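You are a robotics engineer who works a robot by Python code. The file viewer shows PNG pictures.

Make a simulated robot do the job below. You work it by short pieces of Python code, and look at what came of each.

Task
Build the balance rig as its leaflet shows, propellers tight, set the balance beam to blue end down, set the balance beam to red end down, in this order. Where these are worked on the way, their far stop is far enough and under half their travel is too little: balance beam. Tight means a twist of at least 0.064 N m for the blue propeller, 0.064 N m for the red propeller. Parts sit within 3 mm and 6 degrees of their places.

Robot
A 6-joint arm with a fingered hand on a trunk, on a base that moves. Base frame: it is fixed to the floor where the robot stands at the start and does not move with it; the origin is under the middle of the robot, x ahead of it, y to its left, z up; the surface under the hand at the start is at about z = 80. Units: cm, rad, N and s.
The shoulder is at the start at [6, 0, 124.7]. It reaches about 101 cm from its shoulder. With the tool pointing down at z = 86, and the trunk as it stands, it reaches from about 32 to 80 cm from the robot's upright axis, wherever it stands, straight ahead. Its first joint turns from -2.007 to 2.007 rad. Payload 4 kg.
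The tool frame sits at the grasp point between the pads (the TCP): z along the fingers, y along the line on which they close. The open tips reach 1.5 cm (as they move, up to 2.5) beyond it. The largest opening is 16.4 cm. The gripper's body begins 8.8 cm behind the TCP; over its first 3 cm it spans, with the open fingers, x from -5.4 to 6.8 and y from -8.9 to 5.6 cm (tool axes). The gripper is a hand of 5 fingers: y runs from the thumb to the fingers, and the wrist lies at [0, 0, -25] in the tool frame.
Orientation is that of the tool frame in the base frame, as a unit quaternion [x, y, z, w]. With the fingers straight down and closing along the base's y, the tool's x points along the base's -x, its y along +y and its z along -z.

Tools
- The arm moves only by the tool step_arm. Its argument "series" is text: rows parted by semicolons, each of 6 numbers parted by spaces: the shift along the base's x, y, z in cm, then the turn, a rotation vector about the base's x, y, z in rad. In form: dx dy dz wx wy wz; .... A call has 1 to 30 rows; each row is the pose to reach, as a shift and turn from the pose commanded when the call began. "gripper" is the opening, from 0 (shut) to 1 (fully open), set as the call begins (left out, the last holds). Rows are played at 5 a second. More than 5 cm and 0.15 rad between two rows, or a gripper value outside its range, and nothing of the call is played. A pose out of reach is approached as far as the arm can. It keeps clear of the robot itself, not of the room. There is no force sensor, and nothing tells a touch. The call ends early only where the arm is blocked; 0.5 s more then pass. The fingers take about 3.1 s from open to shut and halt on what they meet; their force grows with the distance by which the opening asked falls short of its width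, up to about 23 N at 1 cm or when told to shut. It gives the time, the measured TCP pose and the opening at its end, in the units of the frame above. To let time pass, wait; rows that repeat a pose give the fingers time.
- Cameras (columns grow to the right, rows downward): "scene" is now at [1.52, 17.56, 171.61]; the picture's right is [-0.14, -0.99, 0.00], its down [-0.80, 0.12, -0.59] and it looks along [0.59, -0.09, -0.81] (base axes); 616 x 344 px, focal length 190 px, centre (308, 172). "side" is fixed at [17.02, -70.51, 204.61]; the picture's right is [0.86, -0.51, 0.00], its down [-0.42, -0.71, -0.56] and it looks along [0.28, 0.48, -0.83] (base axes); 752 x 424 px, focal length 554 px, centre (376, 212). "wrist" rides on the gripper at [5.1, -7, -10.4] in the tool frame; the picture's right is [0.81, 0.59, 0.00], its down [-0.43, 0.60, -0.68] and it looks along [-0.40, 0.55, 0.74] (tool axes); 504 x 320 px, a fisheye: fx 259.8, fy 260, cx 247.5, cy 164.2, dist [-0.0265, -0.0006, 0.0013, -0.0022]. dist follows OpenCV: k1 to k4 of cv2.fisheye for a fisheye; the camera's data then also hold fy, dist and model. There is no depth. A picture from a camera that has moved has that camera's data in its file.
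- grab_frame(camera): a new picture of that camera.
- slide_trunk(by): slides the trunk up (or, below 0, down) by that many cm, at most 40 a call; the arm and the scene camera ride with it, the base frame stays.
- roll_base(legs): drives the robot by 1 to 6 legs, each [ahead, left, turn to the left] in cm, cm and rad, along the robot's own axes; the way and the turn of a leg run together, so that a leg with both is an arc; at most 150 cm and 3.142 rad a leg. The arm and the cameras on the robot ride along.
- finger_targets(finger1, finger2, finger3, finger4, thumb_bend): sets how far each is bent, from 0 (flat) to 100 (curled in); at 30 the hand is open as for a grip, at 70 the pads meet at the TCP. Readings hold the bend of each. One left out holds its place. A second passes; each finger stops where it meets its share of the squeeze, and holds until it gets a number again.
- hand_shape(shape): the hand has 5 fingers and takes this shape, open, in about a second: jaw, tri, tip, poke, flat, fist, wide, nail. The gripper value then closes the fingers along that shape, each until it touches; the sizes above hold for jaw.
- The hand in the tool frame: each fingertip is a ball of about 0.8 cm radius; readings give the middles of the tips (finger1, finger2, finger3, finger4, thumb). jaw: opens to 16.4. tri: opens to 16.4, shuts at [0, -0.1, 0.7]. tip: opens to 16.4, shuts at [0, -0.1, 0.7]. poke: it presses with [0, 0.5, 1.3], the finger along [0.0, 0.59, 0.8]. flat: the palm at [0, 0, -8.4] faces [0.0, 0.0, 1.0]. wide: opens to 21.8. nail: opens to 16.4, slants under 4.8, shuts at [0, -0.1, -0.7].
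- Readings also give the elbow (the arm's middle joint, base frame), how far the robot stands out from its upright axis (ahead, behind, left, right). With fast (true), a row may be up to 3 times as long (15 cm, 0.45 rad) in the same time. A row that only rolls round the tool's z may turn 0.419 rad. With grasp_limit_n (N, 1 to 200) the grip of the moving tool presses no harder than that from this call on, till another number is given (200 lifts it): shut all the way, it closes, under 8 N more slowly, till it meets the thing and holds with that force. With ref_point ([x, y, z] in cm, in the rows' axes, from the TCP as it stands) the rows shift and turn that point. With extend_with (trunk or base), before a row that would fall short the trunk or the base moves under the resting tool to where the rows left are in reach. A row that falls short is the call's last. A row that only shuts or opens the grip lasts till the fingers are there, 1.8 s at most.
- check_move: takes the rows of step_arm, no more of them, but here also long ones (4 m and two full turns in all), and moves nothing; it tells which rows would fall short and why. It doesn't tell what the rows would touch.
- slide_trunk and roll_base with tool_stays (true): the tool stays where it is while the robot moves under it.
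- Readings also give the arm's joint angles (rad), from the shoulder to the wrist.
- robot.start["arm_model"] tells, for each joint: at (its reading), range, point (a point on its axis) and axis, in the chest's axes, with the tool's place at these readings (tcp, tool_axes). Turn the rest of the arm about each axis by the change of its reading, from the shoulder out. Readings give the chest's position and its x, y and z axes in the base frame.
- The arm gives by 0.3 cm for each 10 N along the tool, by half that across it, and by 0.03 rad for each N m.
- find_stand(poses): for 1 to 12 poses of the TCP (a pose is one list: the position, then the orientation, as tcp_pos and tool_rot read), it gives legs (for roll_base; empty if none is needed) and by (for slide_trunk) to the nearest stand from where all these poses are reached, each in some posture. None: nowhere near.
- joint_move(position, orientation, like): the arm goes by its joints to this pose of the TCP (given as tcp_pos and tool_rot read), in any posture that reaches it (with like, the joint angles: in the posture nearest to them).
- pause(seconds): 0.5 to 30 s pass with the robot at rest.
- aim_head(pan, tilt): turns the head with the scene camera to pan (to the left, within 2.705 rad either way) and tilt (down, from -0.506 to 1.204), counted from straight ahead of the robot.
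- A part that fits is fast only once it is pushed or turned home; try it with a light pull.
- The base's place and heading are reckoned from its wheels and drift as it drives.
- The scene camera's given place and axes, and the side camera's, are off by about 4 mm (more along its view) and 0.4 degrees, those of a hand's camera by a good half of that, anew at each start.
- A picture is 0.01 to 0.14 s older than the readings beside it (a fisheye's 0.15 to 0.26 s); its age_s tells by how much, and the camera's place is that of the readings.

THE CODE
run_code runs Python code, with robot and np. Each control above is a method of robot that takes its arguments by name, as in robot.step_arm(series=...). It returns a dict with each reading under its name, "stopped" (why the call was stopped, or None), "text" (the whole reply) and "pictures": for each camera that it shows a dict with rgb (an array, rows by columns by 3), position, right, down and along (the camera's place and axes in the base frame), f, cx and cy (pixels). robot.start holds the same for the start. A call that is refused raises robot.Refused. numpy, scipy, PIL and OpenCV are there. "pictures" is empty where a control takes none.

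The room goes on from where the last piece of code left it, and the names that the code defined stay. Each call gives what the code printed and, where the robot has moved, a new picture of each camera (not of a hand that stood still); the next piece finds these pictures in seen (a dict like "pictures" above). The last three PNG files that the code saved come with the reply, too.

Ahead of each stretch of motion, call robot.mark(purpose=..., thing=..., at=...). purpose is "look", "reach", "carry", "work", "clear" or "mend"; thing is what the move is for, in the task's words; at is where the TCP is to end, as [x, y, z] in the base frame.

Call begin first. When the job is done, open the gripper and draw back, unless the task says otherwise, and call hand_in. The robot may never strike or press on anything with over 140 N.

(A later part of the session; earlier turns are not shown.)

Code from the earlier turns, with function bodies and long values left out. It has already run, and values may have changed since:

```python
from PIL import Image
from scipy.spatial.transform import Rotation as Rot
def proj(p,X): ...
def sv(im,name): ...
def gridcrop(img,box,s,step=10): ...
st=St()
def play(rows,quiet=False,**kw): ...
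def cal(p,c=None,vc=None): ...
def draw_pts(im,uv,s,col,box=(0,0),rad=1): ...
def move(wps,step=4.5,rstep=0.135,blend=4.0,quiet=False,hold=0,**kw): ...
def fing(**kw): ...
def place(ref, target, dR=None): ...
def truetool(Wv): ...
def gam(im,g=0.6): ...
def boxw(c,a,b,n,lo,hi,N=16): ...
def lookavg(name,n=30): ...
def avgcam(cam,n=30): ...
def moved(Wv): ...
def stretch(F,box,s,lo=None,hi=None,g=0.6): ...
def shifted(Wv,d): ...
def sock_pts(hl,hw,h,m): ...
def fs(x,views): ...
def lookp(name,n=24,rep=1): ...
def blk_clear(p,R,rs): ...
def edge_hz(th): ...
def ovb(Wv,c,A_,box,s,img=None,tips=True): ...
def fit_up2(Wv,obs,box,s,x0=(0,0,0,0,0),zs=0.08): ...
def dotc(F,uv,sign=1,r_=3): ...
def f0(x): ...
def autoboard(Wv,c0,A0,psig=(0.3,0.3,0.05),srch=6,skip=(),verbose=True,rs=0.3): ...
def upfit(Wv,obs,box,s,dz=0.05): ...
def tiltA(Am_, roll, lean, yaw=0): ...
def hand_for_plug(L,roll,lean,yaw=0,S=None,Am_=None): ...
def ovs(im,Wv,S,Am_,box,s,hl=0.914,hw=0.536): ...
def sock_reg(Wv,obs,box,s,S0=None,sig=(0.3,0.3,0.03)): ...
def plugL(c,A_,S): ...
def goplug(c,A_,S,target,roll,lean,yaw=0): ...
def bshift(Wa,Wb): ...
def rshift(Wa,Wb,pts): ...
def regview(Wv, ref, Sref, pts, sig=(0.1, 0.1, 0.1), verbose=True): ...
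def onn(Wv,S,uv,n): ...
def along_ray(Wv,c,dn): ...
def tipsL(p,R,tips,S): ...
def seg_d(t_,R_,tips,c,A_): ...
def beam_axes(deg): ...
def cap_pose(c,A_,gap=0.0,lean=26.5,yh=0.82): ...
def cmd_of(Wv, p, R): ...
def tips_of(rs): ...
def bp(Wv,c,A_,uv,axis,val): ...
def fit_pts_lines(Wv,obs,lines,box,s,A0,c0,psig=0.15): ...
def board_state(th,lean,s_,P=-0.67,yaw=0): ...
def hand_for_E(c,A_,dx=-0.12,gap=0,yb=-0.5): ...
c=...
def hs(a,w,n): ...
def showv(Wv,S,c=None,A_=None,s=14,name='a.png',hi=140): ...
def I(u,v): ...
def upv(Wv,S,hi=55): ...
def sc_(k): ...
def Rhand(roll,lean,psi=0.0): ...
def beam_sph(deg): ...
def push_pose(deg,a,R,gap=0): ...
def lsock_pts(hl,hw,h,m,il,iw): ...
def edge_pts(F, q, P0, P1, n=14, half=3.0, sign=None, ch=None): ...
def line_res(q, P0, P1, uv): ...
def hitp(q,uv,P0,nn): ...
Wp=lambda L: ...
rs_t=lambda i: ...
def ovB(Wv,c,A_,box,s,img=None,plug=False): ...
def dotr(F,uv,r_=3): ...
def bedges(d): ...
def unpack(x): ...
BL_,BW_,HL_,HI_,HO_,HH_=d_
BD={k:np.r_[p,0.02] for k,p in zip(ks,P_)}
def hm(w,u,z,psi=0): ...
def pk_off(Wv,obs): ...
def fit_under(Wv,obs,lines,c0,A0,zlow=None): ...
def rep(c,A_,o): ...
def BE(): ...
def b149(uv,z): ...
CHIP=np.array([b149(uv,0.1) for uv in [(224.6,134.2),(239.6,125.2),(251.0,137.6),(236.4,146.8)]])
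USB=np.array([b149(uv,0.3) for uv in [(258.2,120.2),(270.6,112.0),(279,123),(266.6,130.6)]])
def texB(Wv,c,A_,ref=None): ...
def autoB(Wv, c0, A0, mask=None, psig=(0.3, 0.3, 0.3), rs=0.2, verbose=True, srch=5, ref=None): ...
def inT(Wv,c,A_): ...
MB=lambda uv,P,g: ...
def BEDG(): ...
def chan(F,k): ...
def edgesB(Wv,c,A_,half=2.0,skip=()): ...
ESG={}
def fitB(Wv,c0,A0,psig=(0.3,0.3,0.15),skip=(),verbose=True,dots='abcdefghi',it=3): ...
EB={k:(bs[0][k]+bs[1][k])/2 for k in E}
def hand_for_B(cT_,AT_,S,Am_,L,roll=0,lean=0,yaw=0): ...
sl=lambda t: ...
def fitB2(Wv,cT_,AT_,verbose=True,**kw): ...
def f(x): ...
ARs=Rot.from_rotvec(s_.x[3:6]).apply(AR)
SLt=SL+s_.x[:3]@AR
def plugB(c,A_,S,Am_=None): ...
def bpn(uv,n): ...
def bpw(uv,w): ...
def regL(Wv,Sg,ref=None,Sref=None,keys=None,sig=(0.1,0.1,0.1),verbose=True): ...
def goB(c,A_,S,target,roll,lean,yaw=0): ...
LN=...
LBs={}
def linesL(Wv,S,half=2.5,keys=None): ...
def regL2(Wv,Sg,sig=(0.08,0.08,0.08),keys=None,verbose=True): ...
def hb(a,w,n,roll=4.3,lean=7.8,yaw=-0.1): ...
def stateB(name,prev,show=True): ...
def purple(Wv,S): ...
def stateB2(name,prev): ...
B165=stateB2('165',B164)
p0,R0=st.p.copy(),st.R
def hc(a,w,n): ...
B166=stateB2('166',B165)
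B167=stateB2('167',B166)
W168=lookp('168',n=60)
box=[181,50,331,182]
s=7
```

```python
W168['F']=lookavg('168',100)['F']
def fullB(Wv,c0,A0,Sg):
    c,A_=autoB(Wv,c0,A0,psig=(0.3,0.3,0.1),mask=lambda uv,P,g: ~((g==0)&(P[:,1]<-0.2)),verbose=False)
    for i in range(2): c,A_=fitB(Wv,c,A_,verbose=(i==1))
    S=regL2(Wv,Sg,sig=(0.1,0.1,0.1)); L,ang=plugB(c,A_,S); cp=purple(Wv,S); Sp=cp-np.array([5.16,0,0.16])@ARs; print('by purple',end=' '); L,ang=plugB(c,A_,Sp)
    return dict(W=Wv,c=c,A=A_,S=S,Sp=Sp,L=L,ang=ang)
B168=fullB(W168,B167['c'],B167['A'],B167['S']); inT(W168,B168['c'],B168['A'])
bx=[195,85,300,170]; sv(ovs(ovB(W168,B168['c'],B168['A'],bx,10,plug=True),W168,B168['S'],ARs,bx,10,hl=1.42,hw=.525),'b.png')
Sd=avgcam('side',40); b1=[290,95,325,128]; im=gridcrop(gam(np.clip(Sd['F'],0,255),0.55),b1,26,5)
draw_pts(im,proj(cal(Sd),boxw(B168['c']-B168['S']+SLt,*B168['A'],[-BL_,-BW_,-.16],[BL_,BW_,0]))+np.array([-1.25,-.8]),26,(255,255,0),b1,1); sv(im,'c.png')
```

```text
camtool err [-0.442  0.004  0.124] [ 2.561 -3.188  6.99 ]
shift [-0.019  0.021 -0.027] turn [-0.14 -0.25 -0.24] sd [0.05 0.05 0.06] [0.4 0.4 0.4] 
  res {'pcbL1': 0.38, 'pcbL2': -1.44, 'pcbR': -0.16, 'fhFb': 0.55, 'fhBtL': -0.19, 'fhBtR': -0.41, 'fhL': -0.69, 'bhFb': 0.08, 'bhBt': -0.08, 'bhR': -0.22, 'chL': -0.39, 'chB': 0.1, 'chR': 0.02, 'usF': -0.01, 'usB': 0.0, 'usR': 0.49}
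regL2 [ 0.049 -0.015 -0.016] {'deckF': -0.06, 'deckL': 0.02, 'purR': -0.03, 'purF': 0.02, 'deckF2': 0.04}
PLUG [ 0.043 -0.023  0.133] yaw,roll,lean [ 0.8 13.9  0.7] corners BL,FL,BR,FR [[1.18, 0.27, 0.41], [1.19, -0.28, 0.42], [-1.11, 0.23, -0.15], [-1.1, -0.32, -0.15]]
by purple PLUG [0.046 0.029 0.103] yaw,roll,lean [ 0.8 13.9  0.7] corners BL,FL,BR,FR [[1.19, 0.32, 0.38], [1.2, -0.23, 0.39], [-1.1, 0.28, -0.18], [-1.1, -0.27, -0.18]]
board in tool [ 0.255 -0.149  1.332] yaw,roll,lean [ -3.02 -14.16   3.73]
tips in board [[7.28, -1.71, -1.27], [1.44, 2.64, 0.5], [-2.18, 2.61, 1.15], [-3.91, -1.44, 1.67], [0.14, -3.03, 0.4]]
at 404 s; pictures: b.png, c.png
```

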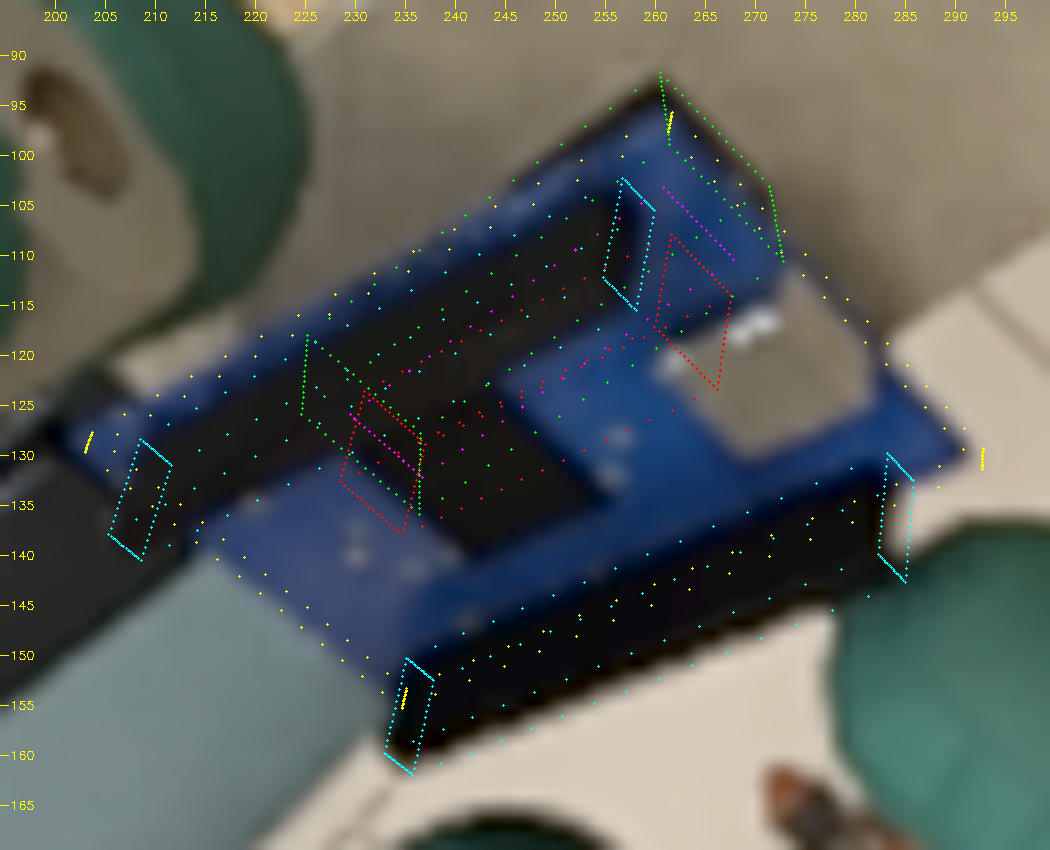

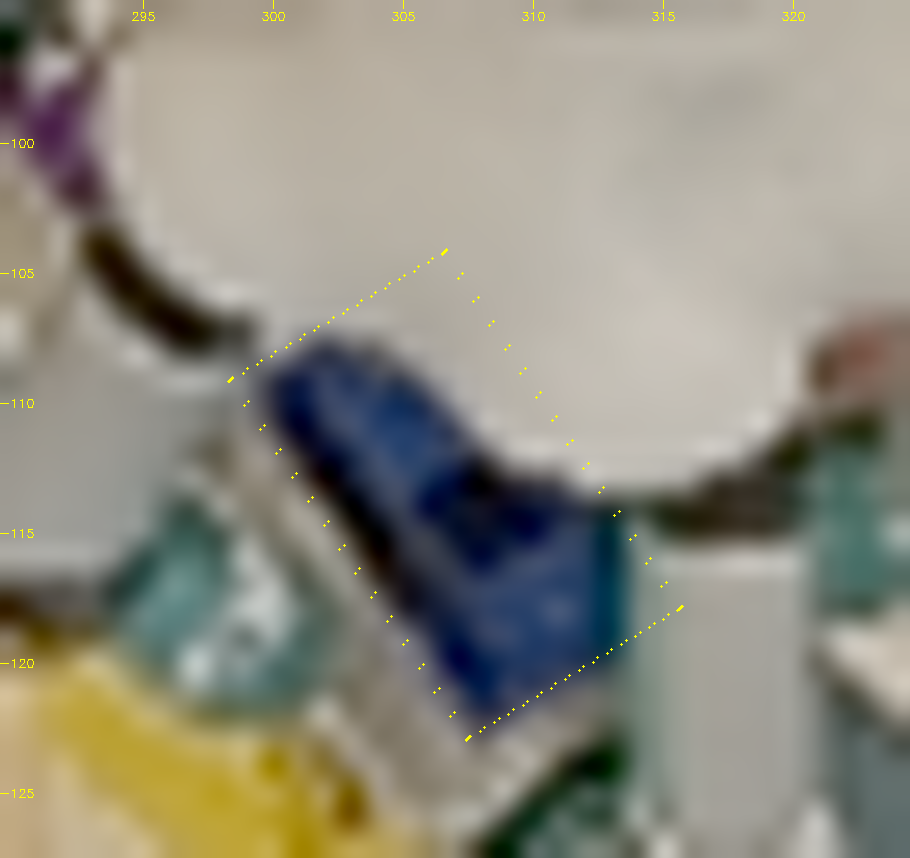

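```python
B=B168; S=B['Sp']
cE=B['c']+np.array([0,-0.03,-0.04])@ARs; AE=B['A']
E0=cE+np.array([1.75,0.05,0.3])@AE; print('E',((E0-S)@ARs.T).round(2))
Rp=Rot.from_matrix(np.array([tiltA(ARs,4.8,0)[0],tiltA(ARs,4.8,0)[1],-tiltA(ARs,4.8,0)[2]]).T)
TIP2=tips_of([1.85,3.05,3.05,1.85,3.05])
def hand_E(E,gap): return E+np.array([-0.05,0,0.92+gap])@ARs-Rp.apply(TIP2[0])
ph=hand_E(E0,1.2); pc,Rc=cmd_of(W168,ph,Rp); print('shift',((pc-st.p)@ARs.T).round(2),np.degrees(ARs@(Rc*st.R.inv()).as_rotvec()))
robot.mark(purpose='work',thing='blue board',at=[float(x) for x in (pc-2.7*ARs[2]).round(1)])
r=move([(st.p+1.5*ARs[2],st.R),(pc,Rc)],step=0.9,rstep=0.05,blend=0.5,gripper=0.275,grasp_limit_n=200)
r=fing(finger1=65,finger4=65)
W169=lookp('169',n=50)
sv(stretch(W169['F'],box,s,lo=0,hi=130,g=0.6),'a.png')
sv(ovB(W169,B168['c'],B168['A'],box,s),'b.png'); print(W169['tips'])
```

```text
E [1.45 0.09 1.66]
shift [0.02 0.57 1.98] [2.851 5.157 5.012]
t 406.1 tcp [56.08, 28.44, 98.13] rot [0.613, 0.76, 0.134, -0.171] open 4.76 stopped None
  err [-0.354  0.107 -0.034] rot err(mrad) [1.085 0.28  7.873] joints [-0.333, 0.703, 0.0, 1.726, 0.649, 0.771, -0.37]
  bend [56.0, 60.0, 59.0, 60.0, 59.0] tips [[3.52, -1.02, 0.54], [1.78, 2.41, 0.65], [-1.69, 2.38, 0.66], [-2.77, -0.83, 0.68], [0.01, -2.97, 0.64]]
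t 407.0 tcp [56.08, 28.43, 98.11] rot [0.613, 0.76, 0.134, -0.171] open 1.59 stopped None
  err [-0.354  0.097 -0.054] rot err(mrad) [1.085 0.28  7.873] joints [-0.333, 0.703, 0.0, 1.726, 0.649, 0.771, -0.37]
  bend [65.0, 59.0, 59.0, 65.0, 59.0] tips [[1.86, -0.55, 0.65], [1.94, 2.55, 0.72], [-1.75, 2.52, 0.71], [-1.77, -0.61, 0.73], [0.06, -3.05, 0.73]]
camtool err [-0.355 -0.053 -0.053] [ 1.414 -2.184  4.794]
t 407.5 err [-0.35  0.1  -0.05] in beam [ 0.18 -0.33  0.01] bend [65.0, 59.0, 59.0, 65.0, 59.0] open 1.58
[[ 1.7  -0.61  0.59]
 [ 1.94  2.55  0.72]
 [-1.75  2.52  0.71]
 [-1.77 -0.61  0.73]
 [ 0.06 -3.05  0.73]]
at 408 s; pictures: scene, wrist, side, a.png, b.png
```

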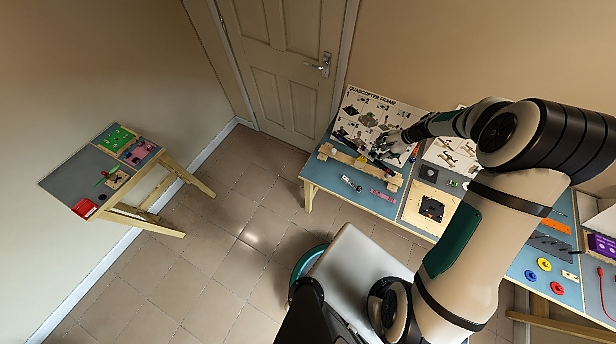

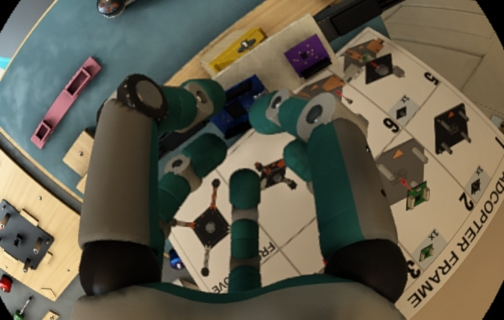

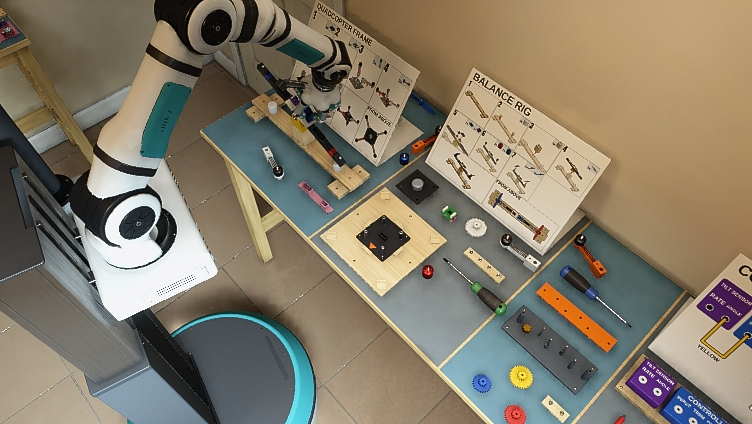

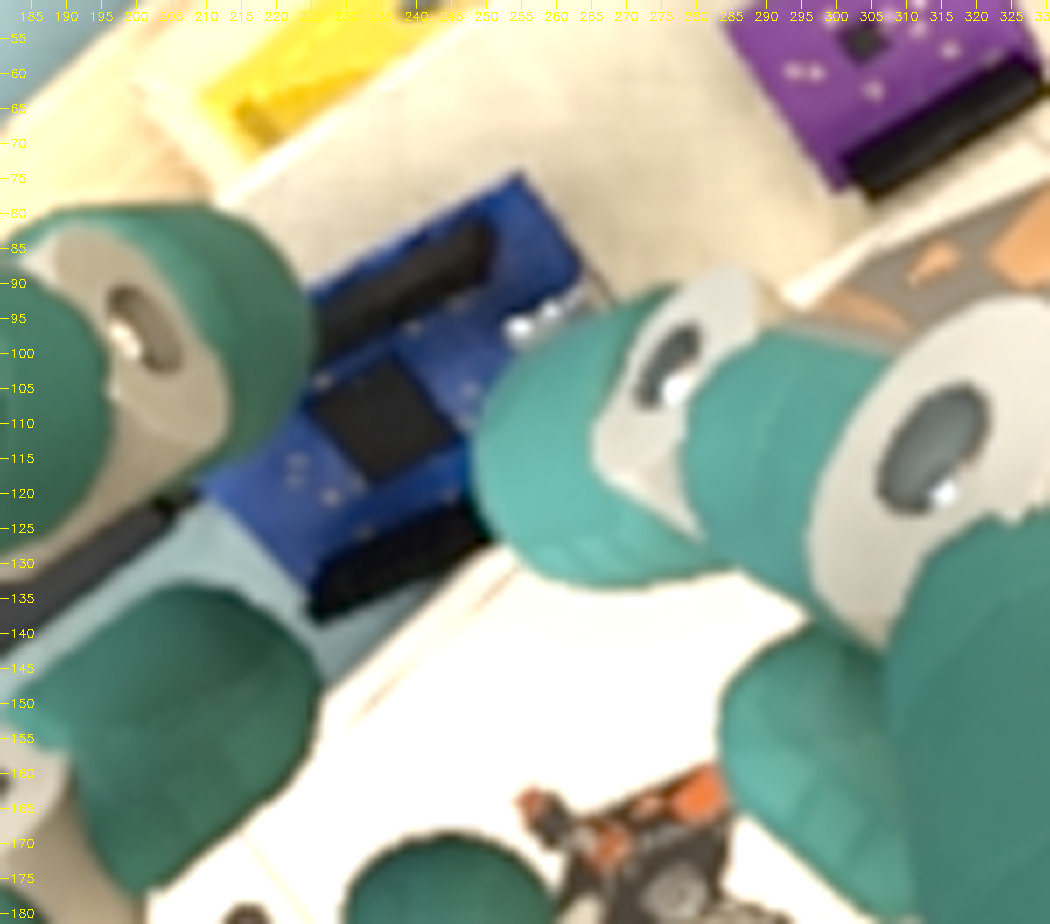

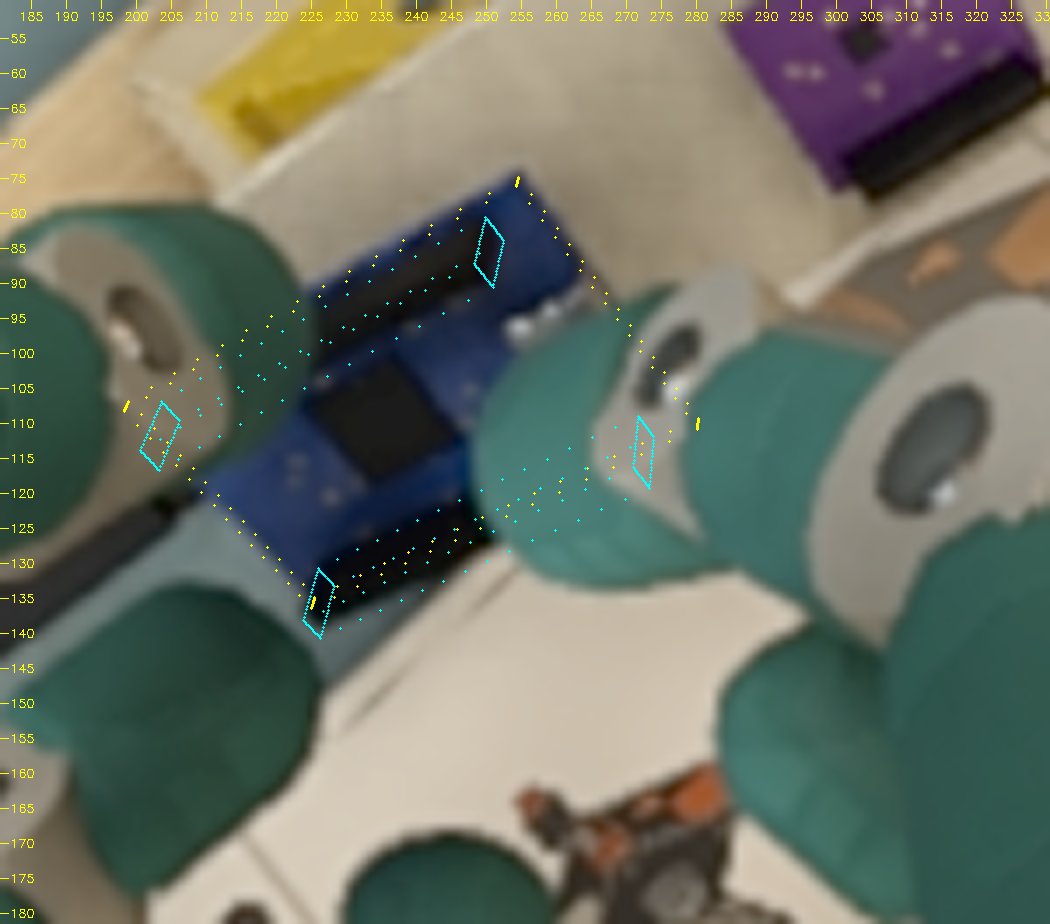

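```python
S169=regL2(W169,B168['S'],sig=(0.1,0.1,0.1)); d=S169-B168['S']; c169=cE+d
t_,R_=truetool(W169); print('tips in board',((t_+R_.apply(TIP2)-c169)@AE.T).round(2).tolist())
ph=hand_E(E0+d,0.0); pc,Rc=cmd_of(W169,ph,Rp); print(((pc-st.p)@ARs.T).round(2))
p0,R0=pc+np.array([0,0,-0.12])@ARs,st.R
r=play([hc(0,0,0.75),hc(0.01,0,0.3),hc(0.04,0,0.0),hc(0.14,0,-0.2),hc(0.23,0,-0.4),hc(0.3,0,-0.6)])
W170=lookp('170',n=50)
S170=regL2(W170,S169,sig=(0.1,0.1,0.1))
sv(stretch(W170['F'],box,s,lo=0,hi=130,g=0.6),'a.png')
sv(ovB(W170,S170+np.array([0,-0.05,0.7])@ARs,ARs,box,s),'b.png'); print(W170['tips'],(W170['err']@ARs.T).round(2))
```

```text
regL2 [ 0.102 -0.001 -0.006] {'deckF': 0.33, 'deckL': -0.11, 'purR': 0.07, 'purF': -0.48, 'deckF2': 0.03}
tips in board [[2.11, 0.03, 2.4], [2.19, 3.07, 2.42], [-1.35, 3.12, 2.99], [-1.36, 0.08, 2.96], [0.34, -2.42, 2.66]]
[ 0.1  -0.   -1.21]
t 409.2 tcp [55.89, 29.11, 96.82] rot [0.613, 0.759, 0.135, -0.17] open 1.54 stopped None
  err [-0.319 -0.244  0.322] rot err(mrad) [ 1.638 -2.128  6.038] joints [-0.351, 0.735, 0.0, 1.717, 0.667, 0.745, -0.377]
  bend [66.0, 59.0, 59.0, 66.0, 59.0] tips [[1.68, -0.48, 0.62], [1.94, 2.55, 0.72], [-1.75, 2.52, 0.71], [-1.59, -0.5, 0.78], [0.06, -3.05, 0.73]]
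camtool err [-0.112 -0.296  0.286] [ 1.08  -2.745  3.723]
t 409.7 err [-0.3  -0.25  0.32] in beam [-0.29 -0.35  0.23] bend [65.0, 59.0, 59.0, 66.0, 59.0] open 1.53
regL2 [ 0.176 -0.098 -0.197] {'deckF': 0.94, 'deckL': 0.01, 'purR': -0.04, 'purF': -0.45, 'deckF2': -0.04}
[[ 1.68 -0.48  0.62]
 [ 1.94  2.55  0.72]
 [-1.75  2.52  0.71]
 [-1.5  -0.57  0.7 ]
 [ 0.06 -3.05  0.73]] [-0.06 -0.35  0.37]
at 410 s; pictures: scene, wrist, side, a.png, b.png
```

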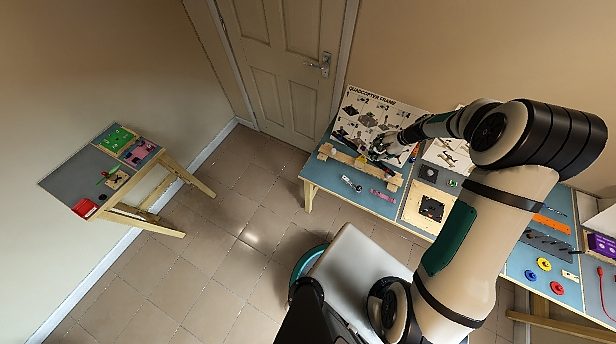

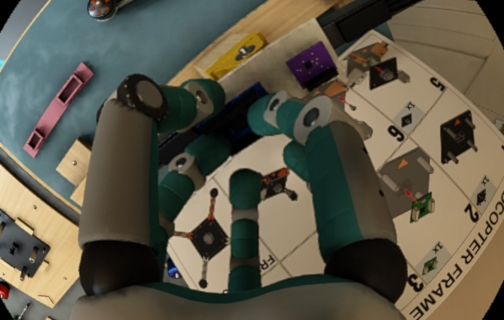

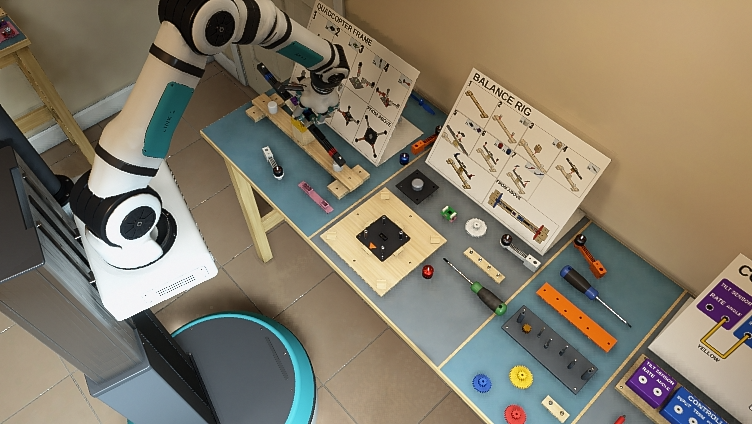

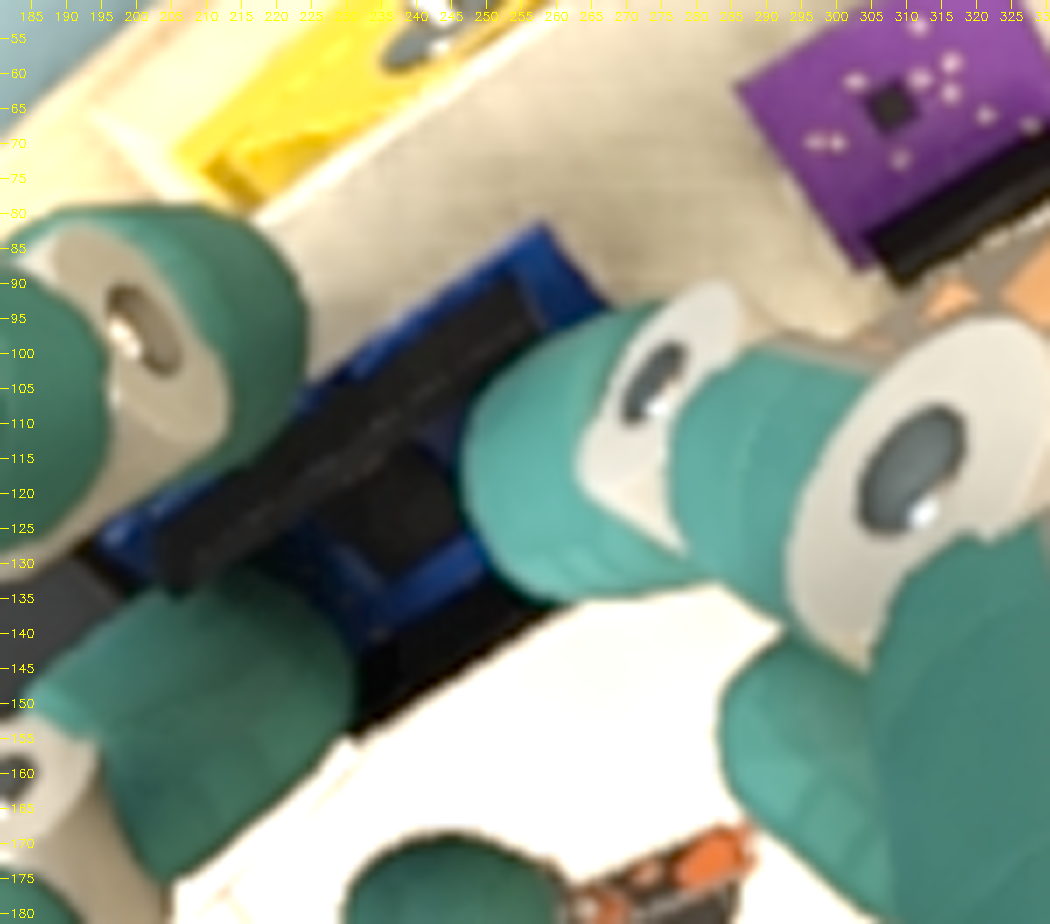

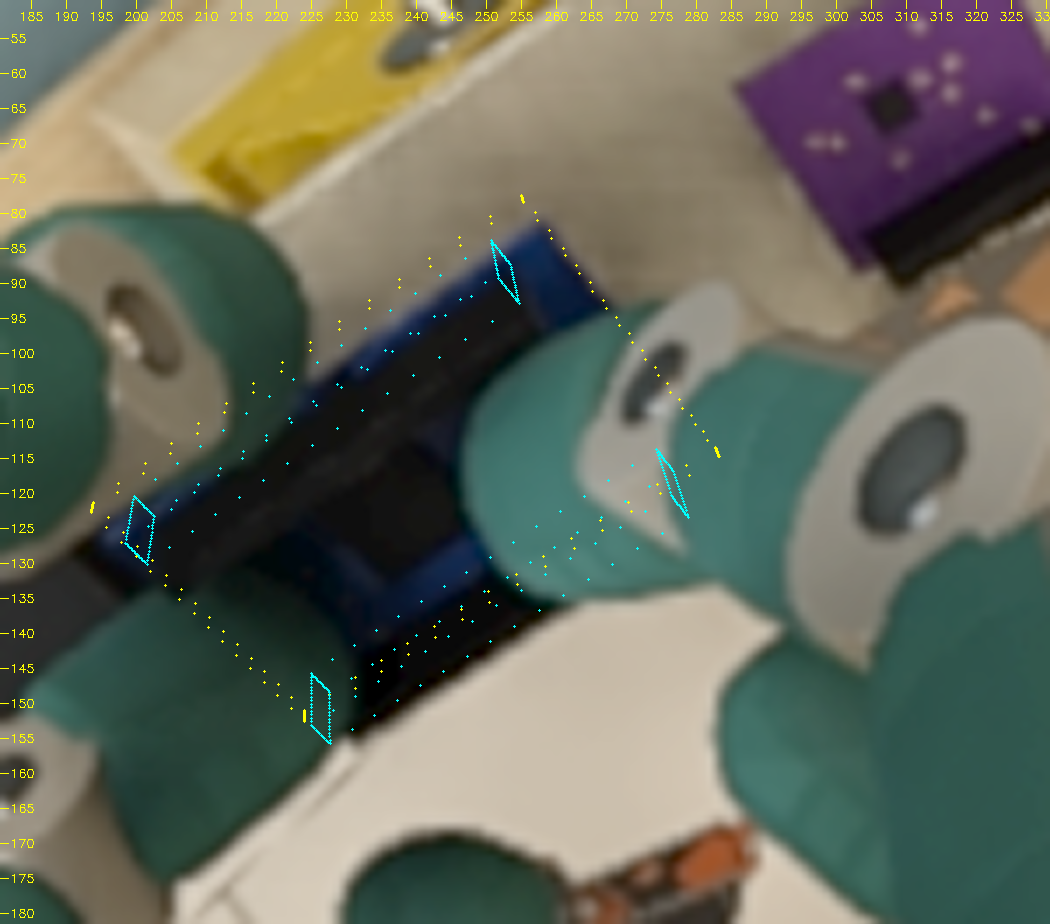

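```python
import inspect
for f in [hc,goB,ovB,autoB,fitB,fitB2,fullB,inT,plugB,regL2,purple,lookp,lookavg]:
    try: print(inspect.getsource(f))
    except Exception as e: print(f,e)
print(st.p,st.R); print(SLt,ARs); print(S170)
```

```text
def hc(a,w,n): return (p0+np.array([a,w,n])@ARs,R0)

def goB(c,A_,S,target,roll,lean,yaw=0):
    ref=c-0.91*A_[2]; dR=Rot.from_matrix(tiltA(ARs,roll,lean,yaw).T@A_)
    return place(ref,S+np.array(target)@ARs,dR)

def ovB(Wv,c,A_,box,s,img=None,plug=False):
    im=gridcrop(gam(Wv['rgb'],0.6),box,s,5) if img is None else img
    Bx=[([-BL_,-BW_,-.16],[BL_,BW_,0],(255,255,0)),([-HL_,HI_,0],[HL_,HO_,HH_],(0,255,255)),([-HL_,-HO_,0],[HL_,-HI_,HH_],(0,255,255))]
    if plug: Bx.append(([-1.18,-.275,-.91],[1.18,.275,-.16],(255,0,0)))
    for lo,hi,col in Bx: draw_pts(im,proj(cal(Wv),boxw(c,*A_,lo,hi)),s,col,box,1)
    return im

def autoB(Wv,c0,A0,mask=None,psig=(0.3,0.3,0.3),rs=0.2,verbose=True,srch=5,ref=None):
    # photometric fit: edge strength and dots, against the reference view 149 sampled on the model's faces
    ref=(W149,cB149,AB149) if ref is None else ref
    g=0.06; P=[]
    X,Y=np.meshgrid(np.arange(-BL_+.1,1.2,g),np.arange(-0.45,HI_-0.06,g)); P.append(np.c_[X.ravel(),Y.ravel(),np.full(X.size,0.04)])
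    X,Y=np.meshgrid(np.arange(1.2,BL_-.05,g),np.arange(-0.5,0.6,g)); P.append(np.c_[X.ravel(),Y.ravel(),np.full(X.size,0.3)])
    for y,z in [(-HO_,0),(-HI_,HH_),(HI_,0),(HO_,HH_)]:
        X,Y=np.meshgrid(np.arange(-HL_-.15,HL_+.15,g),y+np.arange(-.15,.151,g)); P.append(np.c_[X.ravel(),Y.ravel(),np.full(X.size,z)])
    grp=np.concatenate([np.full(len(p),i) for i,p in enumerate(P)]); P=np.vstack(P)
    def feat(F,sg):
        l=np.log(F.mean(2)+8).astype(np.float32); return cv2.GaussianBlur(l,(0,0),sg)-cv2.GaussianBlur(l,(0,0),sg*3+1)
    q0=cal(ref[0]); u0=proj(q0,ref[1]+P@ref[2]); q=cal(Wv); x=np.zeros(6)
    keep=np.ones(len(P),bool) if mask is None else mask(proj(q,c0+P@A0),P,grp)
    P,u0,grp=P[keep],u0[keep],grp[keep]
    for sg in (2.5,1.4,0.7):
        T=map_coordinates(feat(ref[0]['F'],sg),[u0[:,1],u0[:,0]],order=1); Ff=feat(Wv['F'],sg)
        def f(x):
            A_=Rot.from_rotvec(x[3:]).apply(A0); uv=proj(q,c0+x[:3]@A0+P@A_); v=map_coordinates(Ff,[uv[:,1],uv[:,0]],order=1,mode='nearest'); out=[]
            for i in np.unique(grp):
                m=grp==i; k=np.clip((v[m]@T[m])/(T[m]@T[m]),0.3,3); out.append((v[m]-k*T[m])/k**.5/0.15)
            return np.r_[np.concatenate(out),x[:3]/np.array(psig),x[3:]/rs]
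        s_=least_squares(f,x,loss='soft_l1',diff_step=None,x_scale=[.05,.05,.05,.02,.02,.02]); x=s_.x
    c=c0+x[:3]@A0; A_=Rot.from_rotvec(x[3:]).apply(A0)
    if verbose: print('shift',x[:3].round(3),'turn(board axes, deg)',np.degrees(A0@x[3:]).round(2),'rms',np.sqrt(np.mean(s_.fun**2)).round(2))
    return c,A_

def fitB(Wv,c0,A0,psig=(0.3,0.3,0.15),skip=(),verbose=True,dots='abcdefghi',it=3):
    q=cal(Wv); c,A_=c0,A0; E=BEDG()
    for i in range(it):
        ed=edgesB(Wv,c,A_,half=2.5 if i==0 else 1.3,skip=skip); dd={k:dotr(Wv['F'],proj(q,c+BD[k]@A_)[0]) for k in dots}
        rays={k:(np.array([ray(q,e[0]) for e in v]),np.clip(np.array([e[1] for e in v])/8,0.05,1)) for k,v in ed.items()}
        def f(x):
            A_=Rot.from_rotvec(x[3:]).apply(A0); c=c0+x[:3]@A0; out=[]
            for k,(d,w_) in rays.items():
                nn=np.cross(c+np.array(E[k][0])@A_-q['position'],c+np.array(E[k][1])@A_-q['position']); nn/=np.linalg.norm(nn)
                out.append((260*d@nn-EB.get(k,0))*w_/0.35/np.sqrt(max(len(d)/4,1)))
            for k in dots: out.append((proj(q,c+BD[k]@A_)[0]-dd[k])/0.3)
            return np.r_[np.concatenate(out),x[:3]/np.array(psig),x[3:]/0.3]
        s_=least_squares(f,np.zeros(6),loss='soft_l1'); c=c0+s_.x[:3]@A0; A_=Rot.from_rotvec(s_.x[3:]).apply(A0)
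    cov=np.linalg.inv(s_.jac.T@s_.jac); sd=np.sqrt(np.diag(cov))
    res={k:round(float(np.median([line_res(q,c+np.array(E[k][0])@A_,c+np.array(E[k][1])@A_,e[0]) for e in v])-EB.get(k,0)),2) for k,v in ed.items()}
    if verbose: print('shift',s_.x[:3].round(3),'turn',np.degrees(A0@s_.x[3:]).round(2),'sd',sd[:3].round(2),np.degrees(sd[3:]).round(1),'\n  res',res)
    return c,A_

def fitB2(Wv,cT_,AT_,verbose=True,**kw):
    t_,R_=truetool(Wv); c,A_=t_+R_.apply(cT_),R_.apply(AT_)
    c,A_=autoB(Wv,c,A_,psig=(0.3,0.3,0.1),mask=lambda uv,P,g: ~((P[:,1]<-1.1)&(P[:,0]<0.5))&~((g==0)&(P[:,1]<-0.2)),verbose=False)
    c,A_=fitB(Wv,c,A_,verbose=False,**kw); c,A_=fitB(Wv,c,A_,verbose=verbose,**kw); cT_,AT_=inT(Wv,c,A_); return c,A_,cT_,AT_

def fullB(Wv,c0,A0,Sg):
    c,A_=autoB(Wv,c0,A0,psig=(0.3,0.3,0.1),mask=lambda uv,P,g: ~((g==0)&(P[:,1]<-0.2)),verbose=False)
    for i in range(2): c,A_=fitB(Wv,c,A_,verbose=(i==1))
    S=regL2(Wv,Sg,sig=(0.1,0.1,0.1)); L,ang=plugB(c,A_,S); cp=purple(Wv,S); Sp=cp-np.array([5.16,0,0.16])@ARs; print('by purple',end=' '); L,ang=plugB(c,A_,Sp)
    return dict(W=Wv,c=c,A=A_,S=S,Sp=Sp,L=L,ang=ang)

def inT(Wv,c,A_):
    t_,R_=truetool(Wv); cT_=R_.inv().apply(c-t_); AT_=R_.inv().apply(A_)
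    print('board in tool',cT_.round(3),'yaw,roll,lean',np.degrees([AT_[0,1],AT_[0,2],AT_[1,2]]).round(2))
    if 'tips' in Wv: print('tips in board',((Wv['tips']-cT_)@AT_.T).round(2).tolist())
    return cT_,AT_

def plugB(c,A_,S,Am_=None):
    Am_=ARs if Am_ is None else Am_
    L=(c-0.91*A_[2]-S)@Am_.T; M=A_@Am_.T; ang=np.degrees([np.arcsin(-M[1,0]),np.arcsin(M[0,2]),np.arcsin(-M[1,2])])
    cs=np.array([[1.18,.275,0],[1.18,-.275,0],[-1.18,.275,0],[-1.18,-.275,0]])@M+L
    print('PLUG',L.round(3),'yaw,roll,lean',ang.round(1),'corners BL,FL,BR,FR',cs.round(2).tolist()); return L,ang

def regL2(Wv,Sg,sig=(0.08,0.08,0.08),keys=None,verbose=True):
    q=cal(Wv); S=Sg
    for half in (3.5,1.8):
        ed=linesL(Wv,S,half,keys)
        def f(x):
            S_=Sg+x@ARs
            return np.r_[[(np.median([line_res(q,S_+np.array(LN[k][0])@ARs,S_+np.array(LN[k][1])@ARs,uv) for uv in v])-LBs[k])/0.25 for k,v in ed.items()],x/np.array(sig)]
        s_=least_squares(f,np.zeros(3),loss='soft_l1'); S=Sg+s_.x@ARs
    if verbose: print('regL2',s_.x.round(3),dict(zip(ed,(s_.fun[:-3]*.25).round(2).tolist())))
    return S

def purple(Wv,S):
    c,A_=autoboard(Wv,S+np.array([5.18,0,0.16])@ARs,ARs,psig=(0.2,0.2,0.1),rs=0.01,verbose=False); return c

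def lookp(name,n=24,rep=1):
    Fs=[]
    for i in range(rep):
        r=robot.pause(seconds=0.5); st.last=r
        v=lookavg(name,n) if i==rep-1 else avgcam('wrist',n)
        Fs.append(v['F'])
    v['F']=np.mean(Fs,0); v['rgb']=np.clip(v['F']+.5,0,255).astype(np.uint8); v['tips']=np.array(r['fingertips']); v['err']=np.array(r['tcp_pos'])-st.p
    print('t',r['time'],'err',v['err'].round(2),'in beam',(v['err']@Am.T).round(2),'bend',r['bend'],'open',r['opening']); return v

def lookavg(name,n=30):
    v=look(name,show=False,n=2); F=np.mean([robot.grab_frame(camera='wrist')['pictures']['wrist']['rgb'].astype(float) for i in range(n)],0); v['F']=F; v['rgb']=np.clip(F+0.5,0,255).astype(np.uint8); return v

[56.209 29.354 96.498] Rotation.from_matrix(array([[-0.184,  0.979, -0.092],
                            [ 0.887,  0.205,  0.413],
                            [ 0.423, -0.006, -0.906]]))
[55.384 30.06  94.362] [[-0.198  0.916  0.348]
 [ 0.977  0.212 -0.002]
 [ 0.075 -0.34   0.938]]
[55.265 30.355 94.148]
at 410 s; pictures: none, as the robot has not moved
```

```python
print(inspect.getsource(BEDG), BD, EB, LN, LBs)
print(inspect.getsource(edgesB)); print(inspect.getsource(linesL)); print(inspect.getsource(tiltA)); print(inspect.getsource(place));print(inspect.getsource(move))
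box=(190,50,350,190)
im=gridcrop(gam(W170['rgb'],0.6),box,7,10); im.save('a.png')
c=S170+np.array([0,0,0.7])@ARs
im=ovB(W170,c,ARs,box,7); im.save('b.png')
```

```text
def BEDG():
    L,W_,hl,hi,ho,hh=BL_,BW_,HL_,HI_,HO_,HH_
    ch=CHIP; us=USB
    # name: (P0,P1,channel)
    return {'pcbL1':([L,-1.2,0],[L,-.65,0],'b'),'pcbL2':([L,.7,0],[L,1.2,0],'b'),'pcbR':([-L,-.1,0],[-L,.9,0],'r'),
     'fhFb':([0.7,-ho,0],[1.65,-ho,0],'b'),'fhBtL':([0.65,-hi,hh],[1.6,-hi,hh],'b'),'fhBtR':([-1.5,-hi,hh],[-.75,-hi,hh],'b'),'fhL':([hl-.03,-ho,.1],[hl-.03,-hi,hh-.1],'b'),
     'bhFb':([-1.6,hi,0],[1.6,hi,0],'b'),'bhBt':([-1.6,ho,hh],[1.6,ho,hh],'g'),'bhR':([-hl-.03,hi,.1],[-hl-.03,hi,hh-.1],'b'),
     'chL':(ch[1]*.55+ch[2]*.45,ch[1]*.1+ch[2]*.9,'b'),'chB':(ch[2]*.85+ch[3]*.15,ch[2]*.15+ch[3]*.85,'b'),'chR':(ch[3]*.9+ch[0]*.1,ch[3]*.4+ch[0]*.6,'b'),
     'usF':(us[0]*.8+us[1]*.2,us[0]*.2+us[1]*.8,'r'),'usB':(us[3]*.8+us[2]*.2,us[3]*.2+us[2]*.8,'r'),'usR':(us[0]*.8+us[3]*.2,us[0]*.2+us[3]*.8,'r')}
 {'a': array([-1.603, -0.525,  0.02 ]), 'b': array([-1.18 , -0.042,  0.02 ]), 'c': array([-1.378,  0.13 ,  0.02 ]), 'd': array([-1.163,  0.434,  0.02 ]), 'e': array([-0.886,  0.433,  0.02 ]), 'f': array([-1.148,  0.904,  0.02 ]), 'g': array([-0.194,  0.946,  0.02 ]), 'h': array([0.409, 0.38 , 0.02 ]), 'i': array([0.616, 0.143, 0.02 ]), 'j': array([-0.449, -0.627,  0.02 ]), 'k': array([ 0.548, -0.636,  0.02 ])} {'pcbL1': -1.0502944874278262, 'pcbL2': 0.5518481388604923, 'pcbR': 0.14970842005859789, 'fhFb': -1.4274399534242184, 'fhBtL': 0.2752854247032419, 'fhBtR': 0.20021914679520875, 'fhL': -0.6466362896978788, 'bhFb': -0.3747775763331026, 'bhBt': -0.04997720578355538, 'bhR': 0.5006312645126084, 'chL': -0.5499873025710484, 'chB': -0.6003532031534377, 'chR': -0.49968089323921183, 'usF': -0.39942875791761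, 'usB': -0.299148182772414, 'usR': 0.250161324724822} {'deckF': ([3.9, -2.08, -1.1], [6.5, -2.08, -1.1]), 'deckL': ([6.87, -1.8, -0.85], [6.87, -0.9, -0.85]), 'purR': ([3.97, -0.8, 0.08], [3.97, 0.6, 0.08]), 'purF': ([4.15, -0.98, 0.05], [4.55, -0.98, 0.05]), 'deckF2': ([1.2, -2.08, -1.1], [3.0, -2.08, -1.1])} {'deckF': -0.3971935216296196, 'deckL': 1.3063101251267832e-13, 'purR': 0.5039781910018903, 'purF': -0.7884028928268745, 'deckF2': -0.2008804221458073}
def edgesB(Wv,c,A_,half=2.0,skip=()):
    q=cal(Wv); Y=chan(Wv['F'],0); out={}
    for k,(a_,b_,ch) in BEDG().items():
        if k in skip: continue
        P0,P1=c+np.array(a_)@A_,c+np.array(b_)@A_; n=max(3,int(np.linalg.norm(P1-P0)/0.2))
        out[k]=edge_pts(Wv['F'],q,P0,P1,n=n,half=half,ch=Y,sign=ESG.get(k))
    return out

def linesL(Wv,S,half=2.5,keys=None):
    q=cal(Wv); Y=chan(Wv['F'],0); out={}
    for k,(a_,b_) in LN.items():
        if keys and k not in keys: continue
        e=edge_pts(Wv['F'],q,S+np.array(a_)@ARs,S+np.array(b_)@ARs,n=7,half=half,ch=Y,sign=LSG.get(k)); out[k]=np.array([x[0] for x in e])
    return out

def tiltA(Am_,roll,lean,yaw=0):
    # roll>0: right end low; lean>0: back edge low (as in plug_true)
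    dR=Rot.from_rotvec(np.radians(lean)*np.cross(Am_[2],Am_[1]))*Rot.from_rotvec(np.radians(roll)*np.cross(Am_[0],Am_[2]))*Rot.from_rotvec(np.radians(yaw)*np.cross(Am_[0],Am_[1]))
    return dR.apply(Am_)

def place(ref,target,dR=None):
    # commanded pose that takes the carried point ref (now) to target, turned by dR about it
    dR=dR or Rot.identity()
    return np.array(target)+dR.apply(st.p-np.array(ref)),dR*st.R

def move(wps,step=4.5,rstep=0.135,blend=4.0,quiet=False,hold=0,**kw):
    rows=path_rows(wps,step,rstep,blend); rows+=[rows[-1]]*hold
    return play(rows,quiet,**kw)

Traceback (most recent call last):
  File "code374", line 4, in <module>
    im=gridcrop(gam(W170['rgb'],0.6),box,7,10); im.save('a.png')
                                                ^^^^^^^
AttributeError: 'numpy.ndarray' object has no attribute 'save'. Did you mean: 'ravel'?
at 410 s; pictures: none, as the robot has not moved
```

```python
box=(190,50,350,190)
im=gridcrop(gam(W170['rgb'],0.6),box,7,10); Image.fromarray(im).save('a.png')
c=S170+np.array([0,0,0.7])@ARs
im=ovB(W170,c,ARs,box,7); Image.fromarray(im).save('b.png')
```

```text
at 410 s; pictures: a.png, b.png
```

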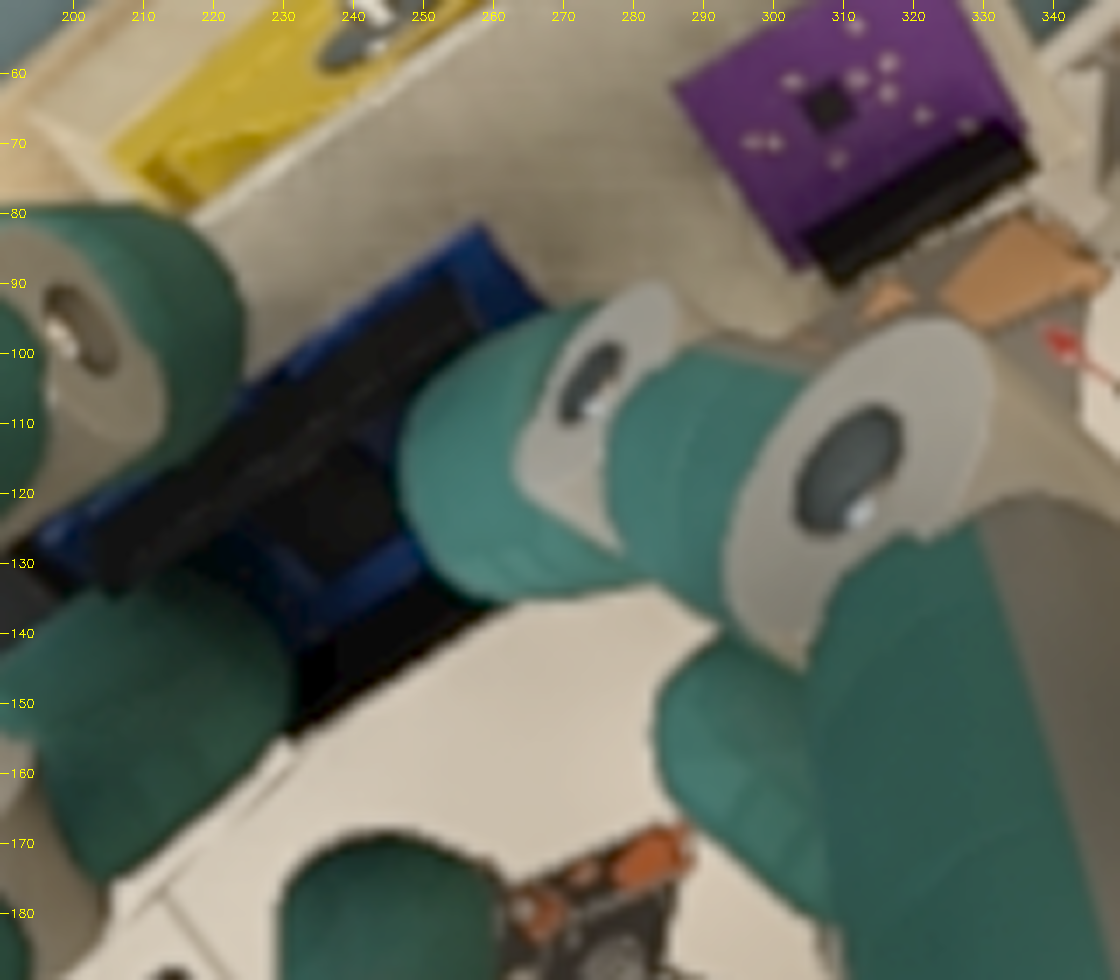

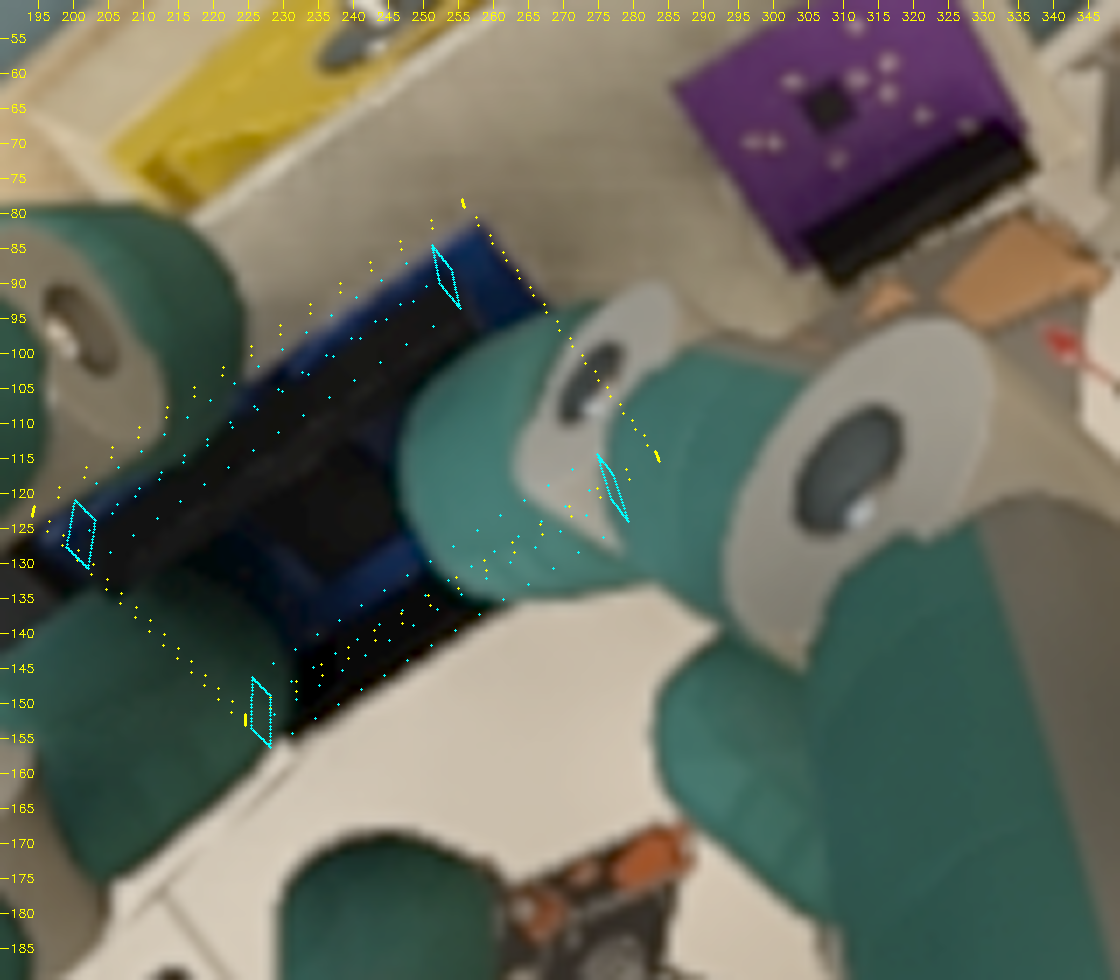

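```python
box=(185,72,285,165)
F=W170['F']
E_=np.clip((F/70)**0.7*255,0,255).astype(np.uint8)
sv(gridcrop(E_,box,11,5),'a.png')
print(CHIP,USB,BL_,BW_,HL_,HI_,HO_,HH_, ESG)
S=S170; cp=purple(W170,S); print('purple rel',((cp-S)@ARs.T).round(3))
```

```text
[[-0.716 -0.589  0.1  ]
 [ 0.313 -0.565  0.1  ]
 [ 0.316  0.471  0.1  ]
 [-0.74   0.502  0.1  ]] [[ 1.369 -0.341  0.3  ]
 [ 2.172 -0.377  0.3  ]
 [ 2.159  0.447  0.3  ]
 [ 1.352  0.468  0.3  ]] 2.1796008216598075 1.3963484085164206 1.801070490537038 1.030007740957147 1.2842744192148068 0.7370326784232565 {'pcbL1': None, 'pcbL2': None, 'pcbR': None, 'fhFb': -1, 'fhBtL': 1, 'fhBtR': 1, 'fhL': -1, 'bhFb': -1, 'bhBt': 1, 'bhR': 1, 'chL': -1, 'chB': -1, 'chR': -1, 'usF': 1, 'usB': -1, 'usR': -1}
purple rel [ 5.14  -0.077  0.168]
at 410 s; pictures: a.png
```

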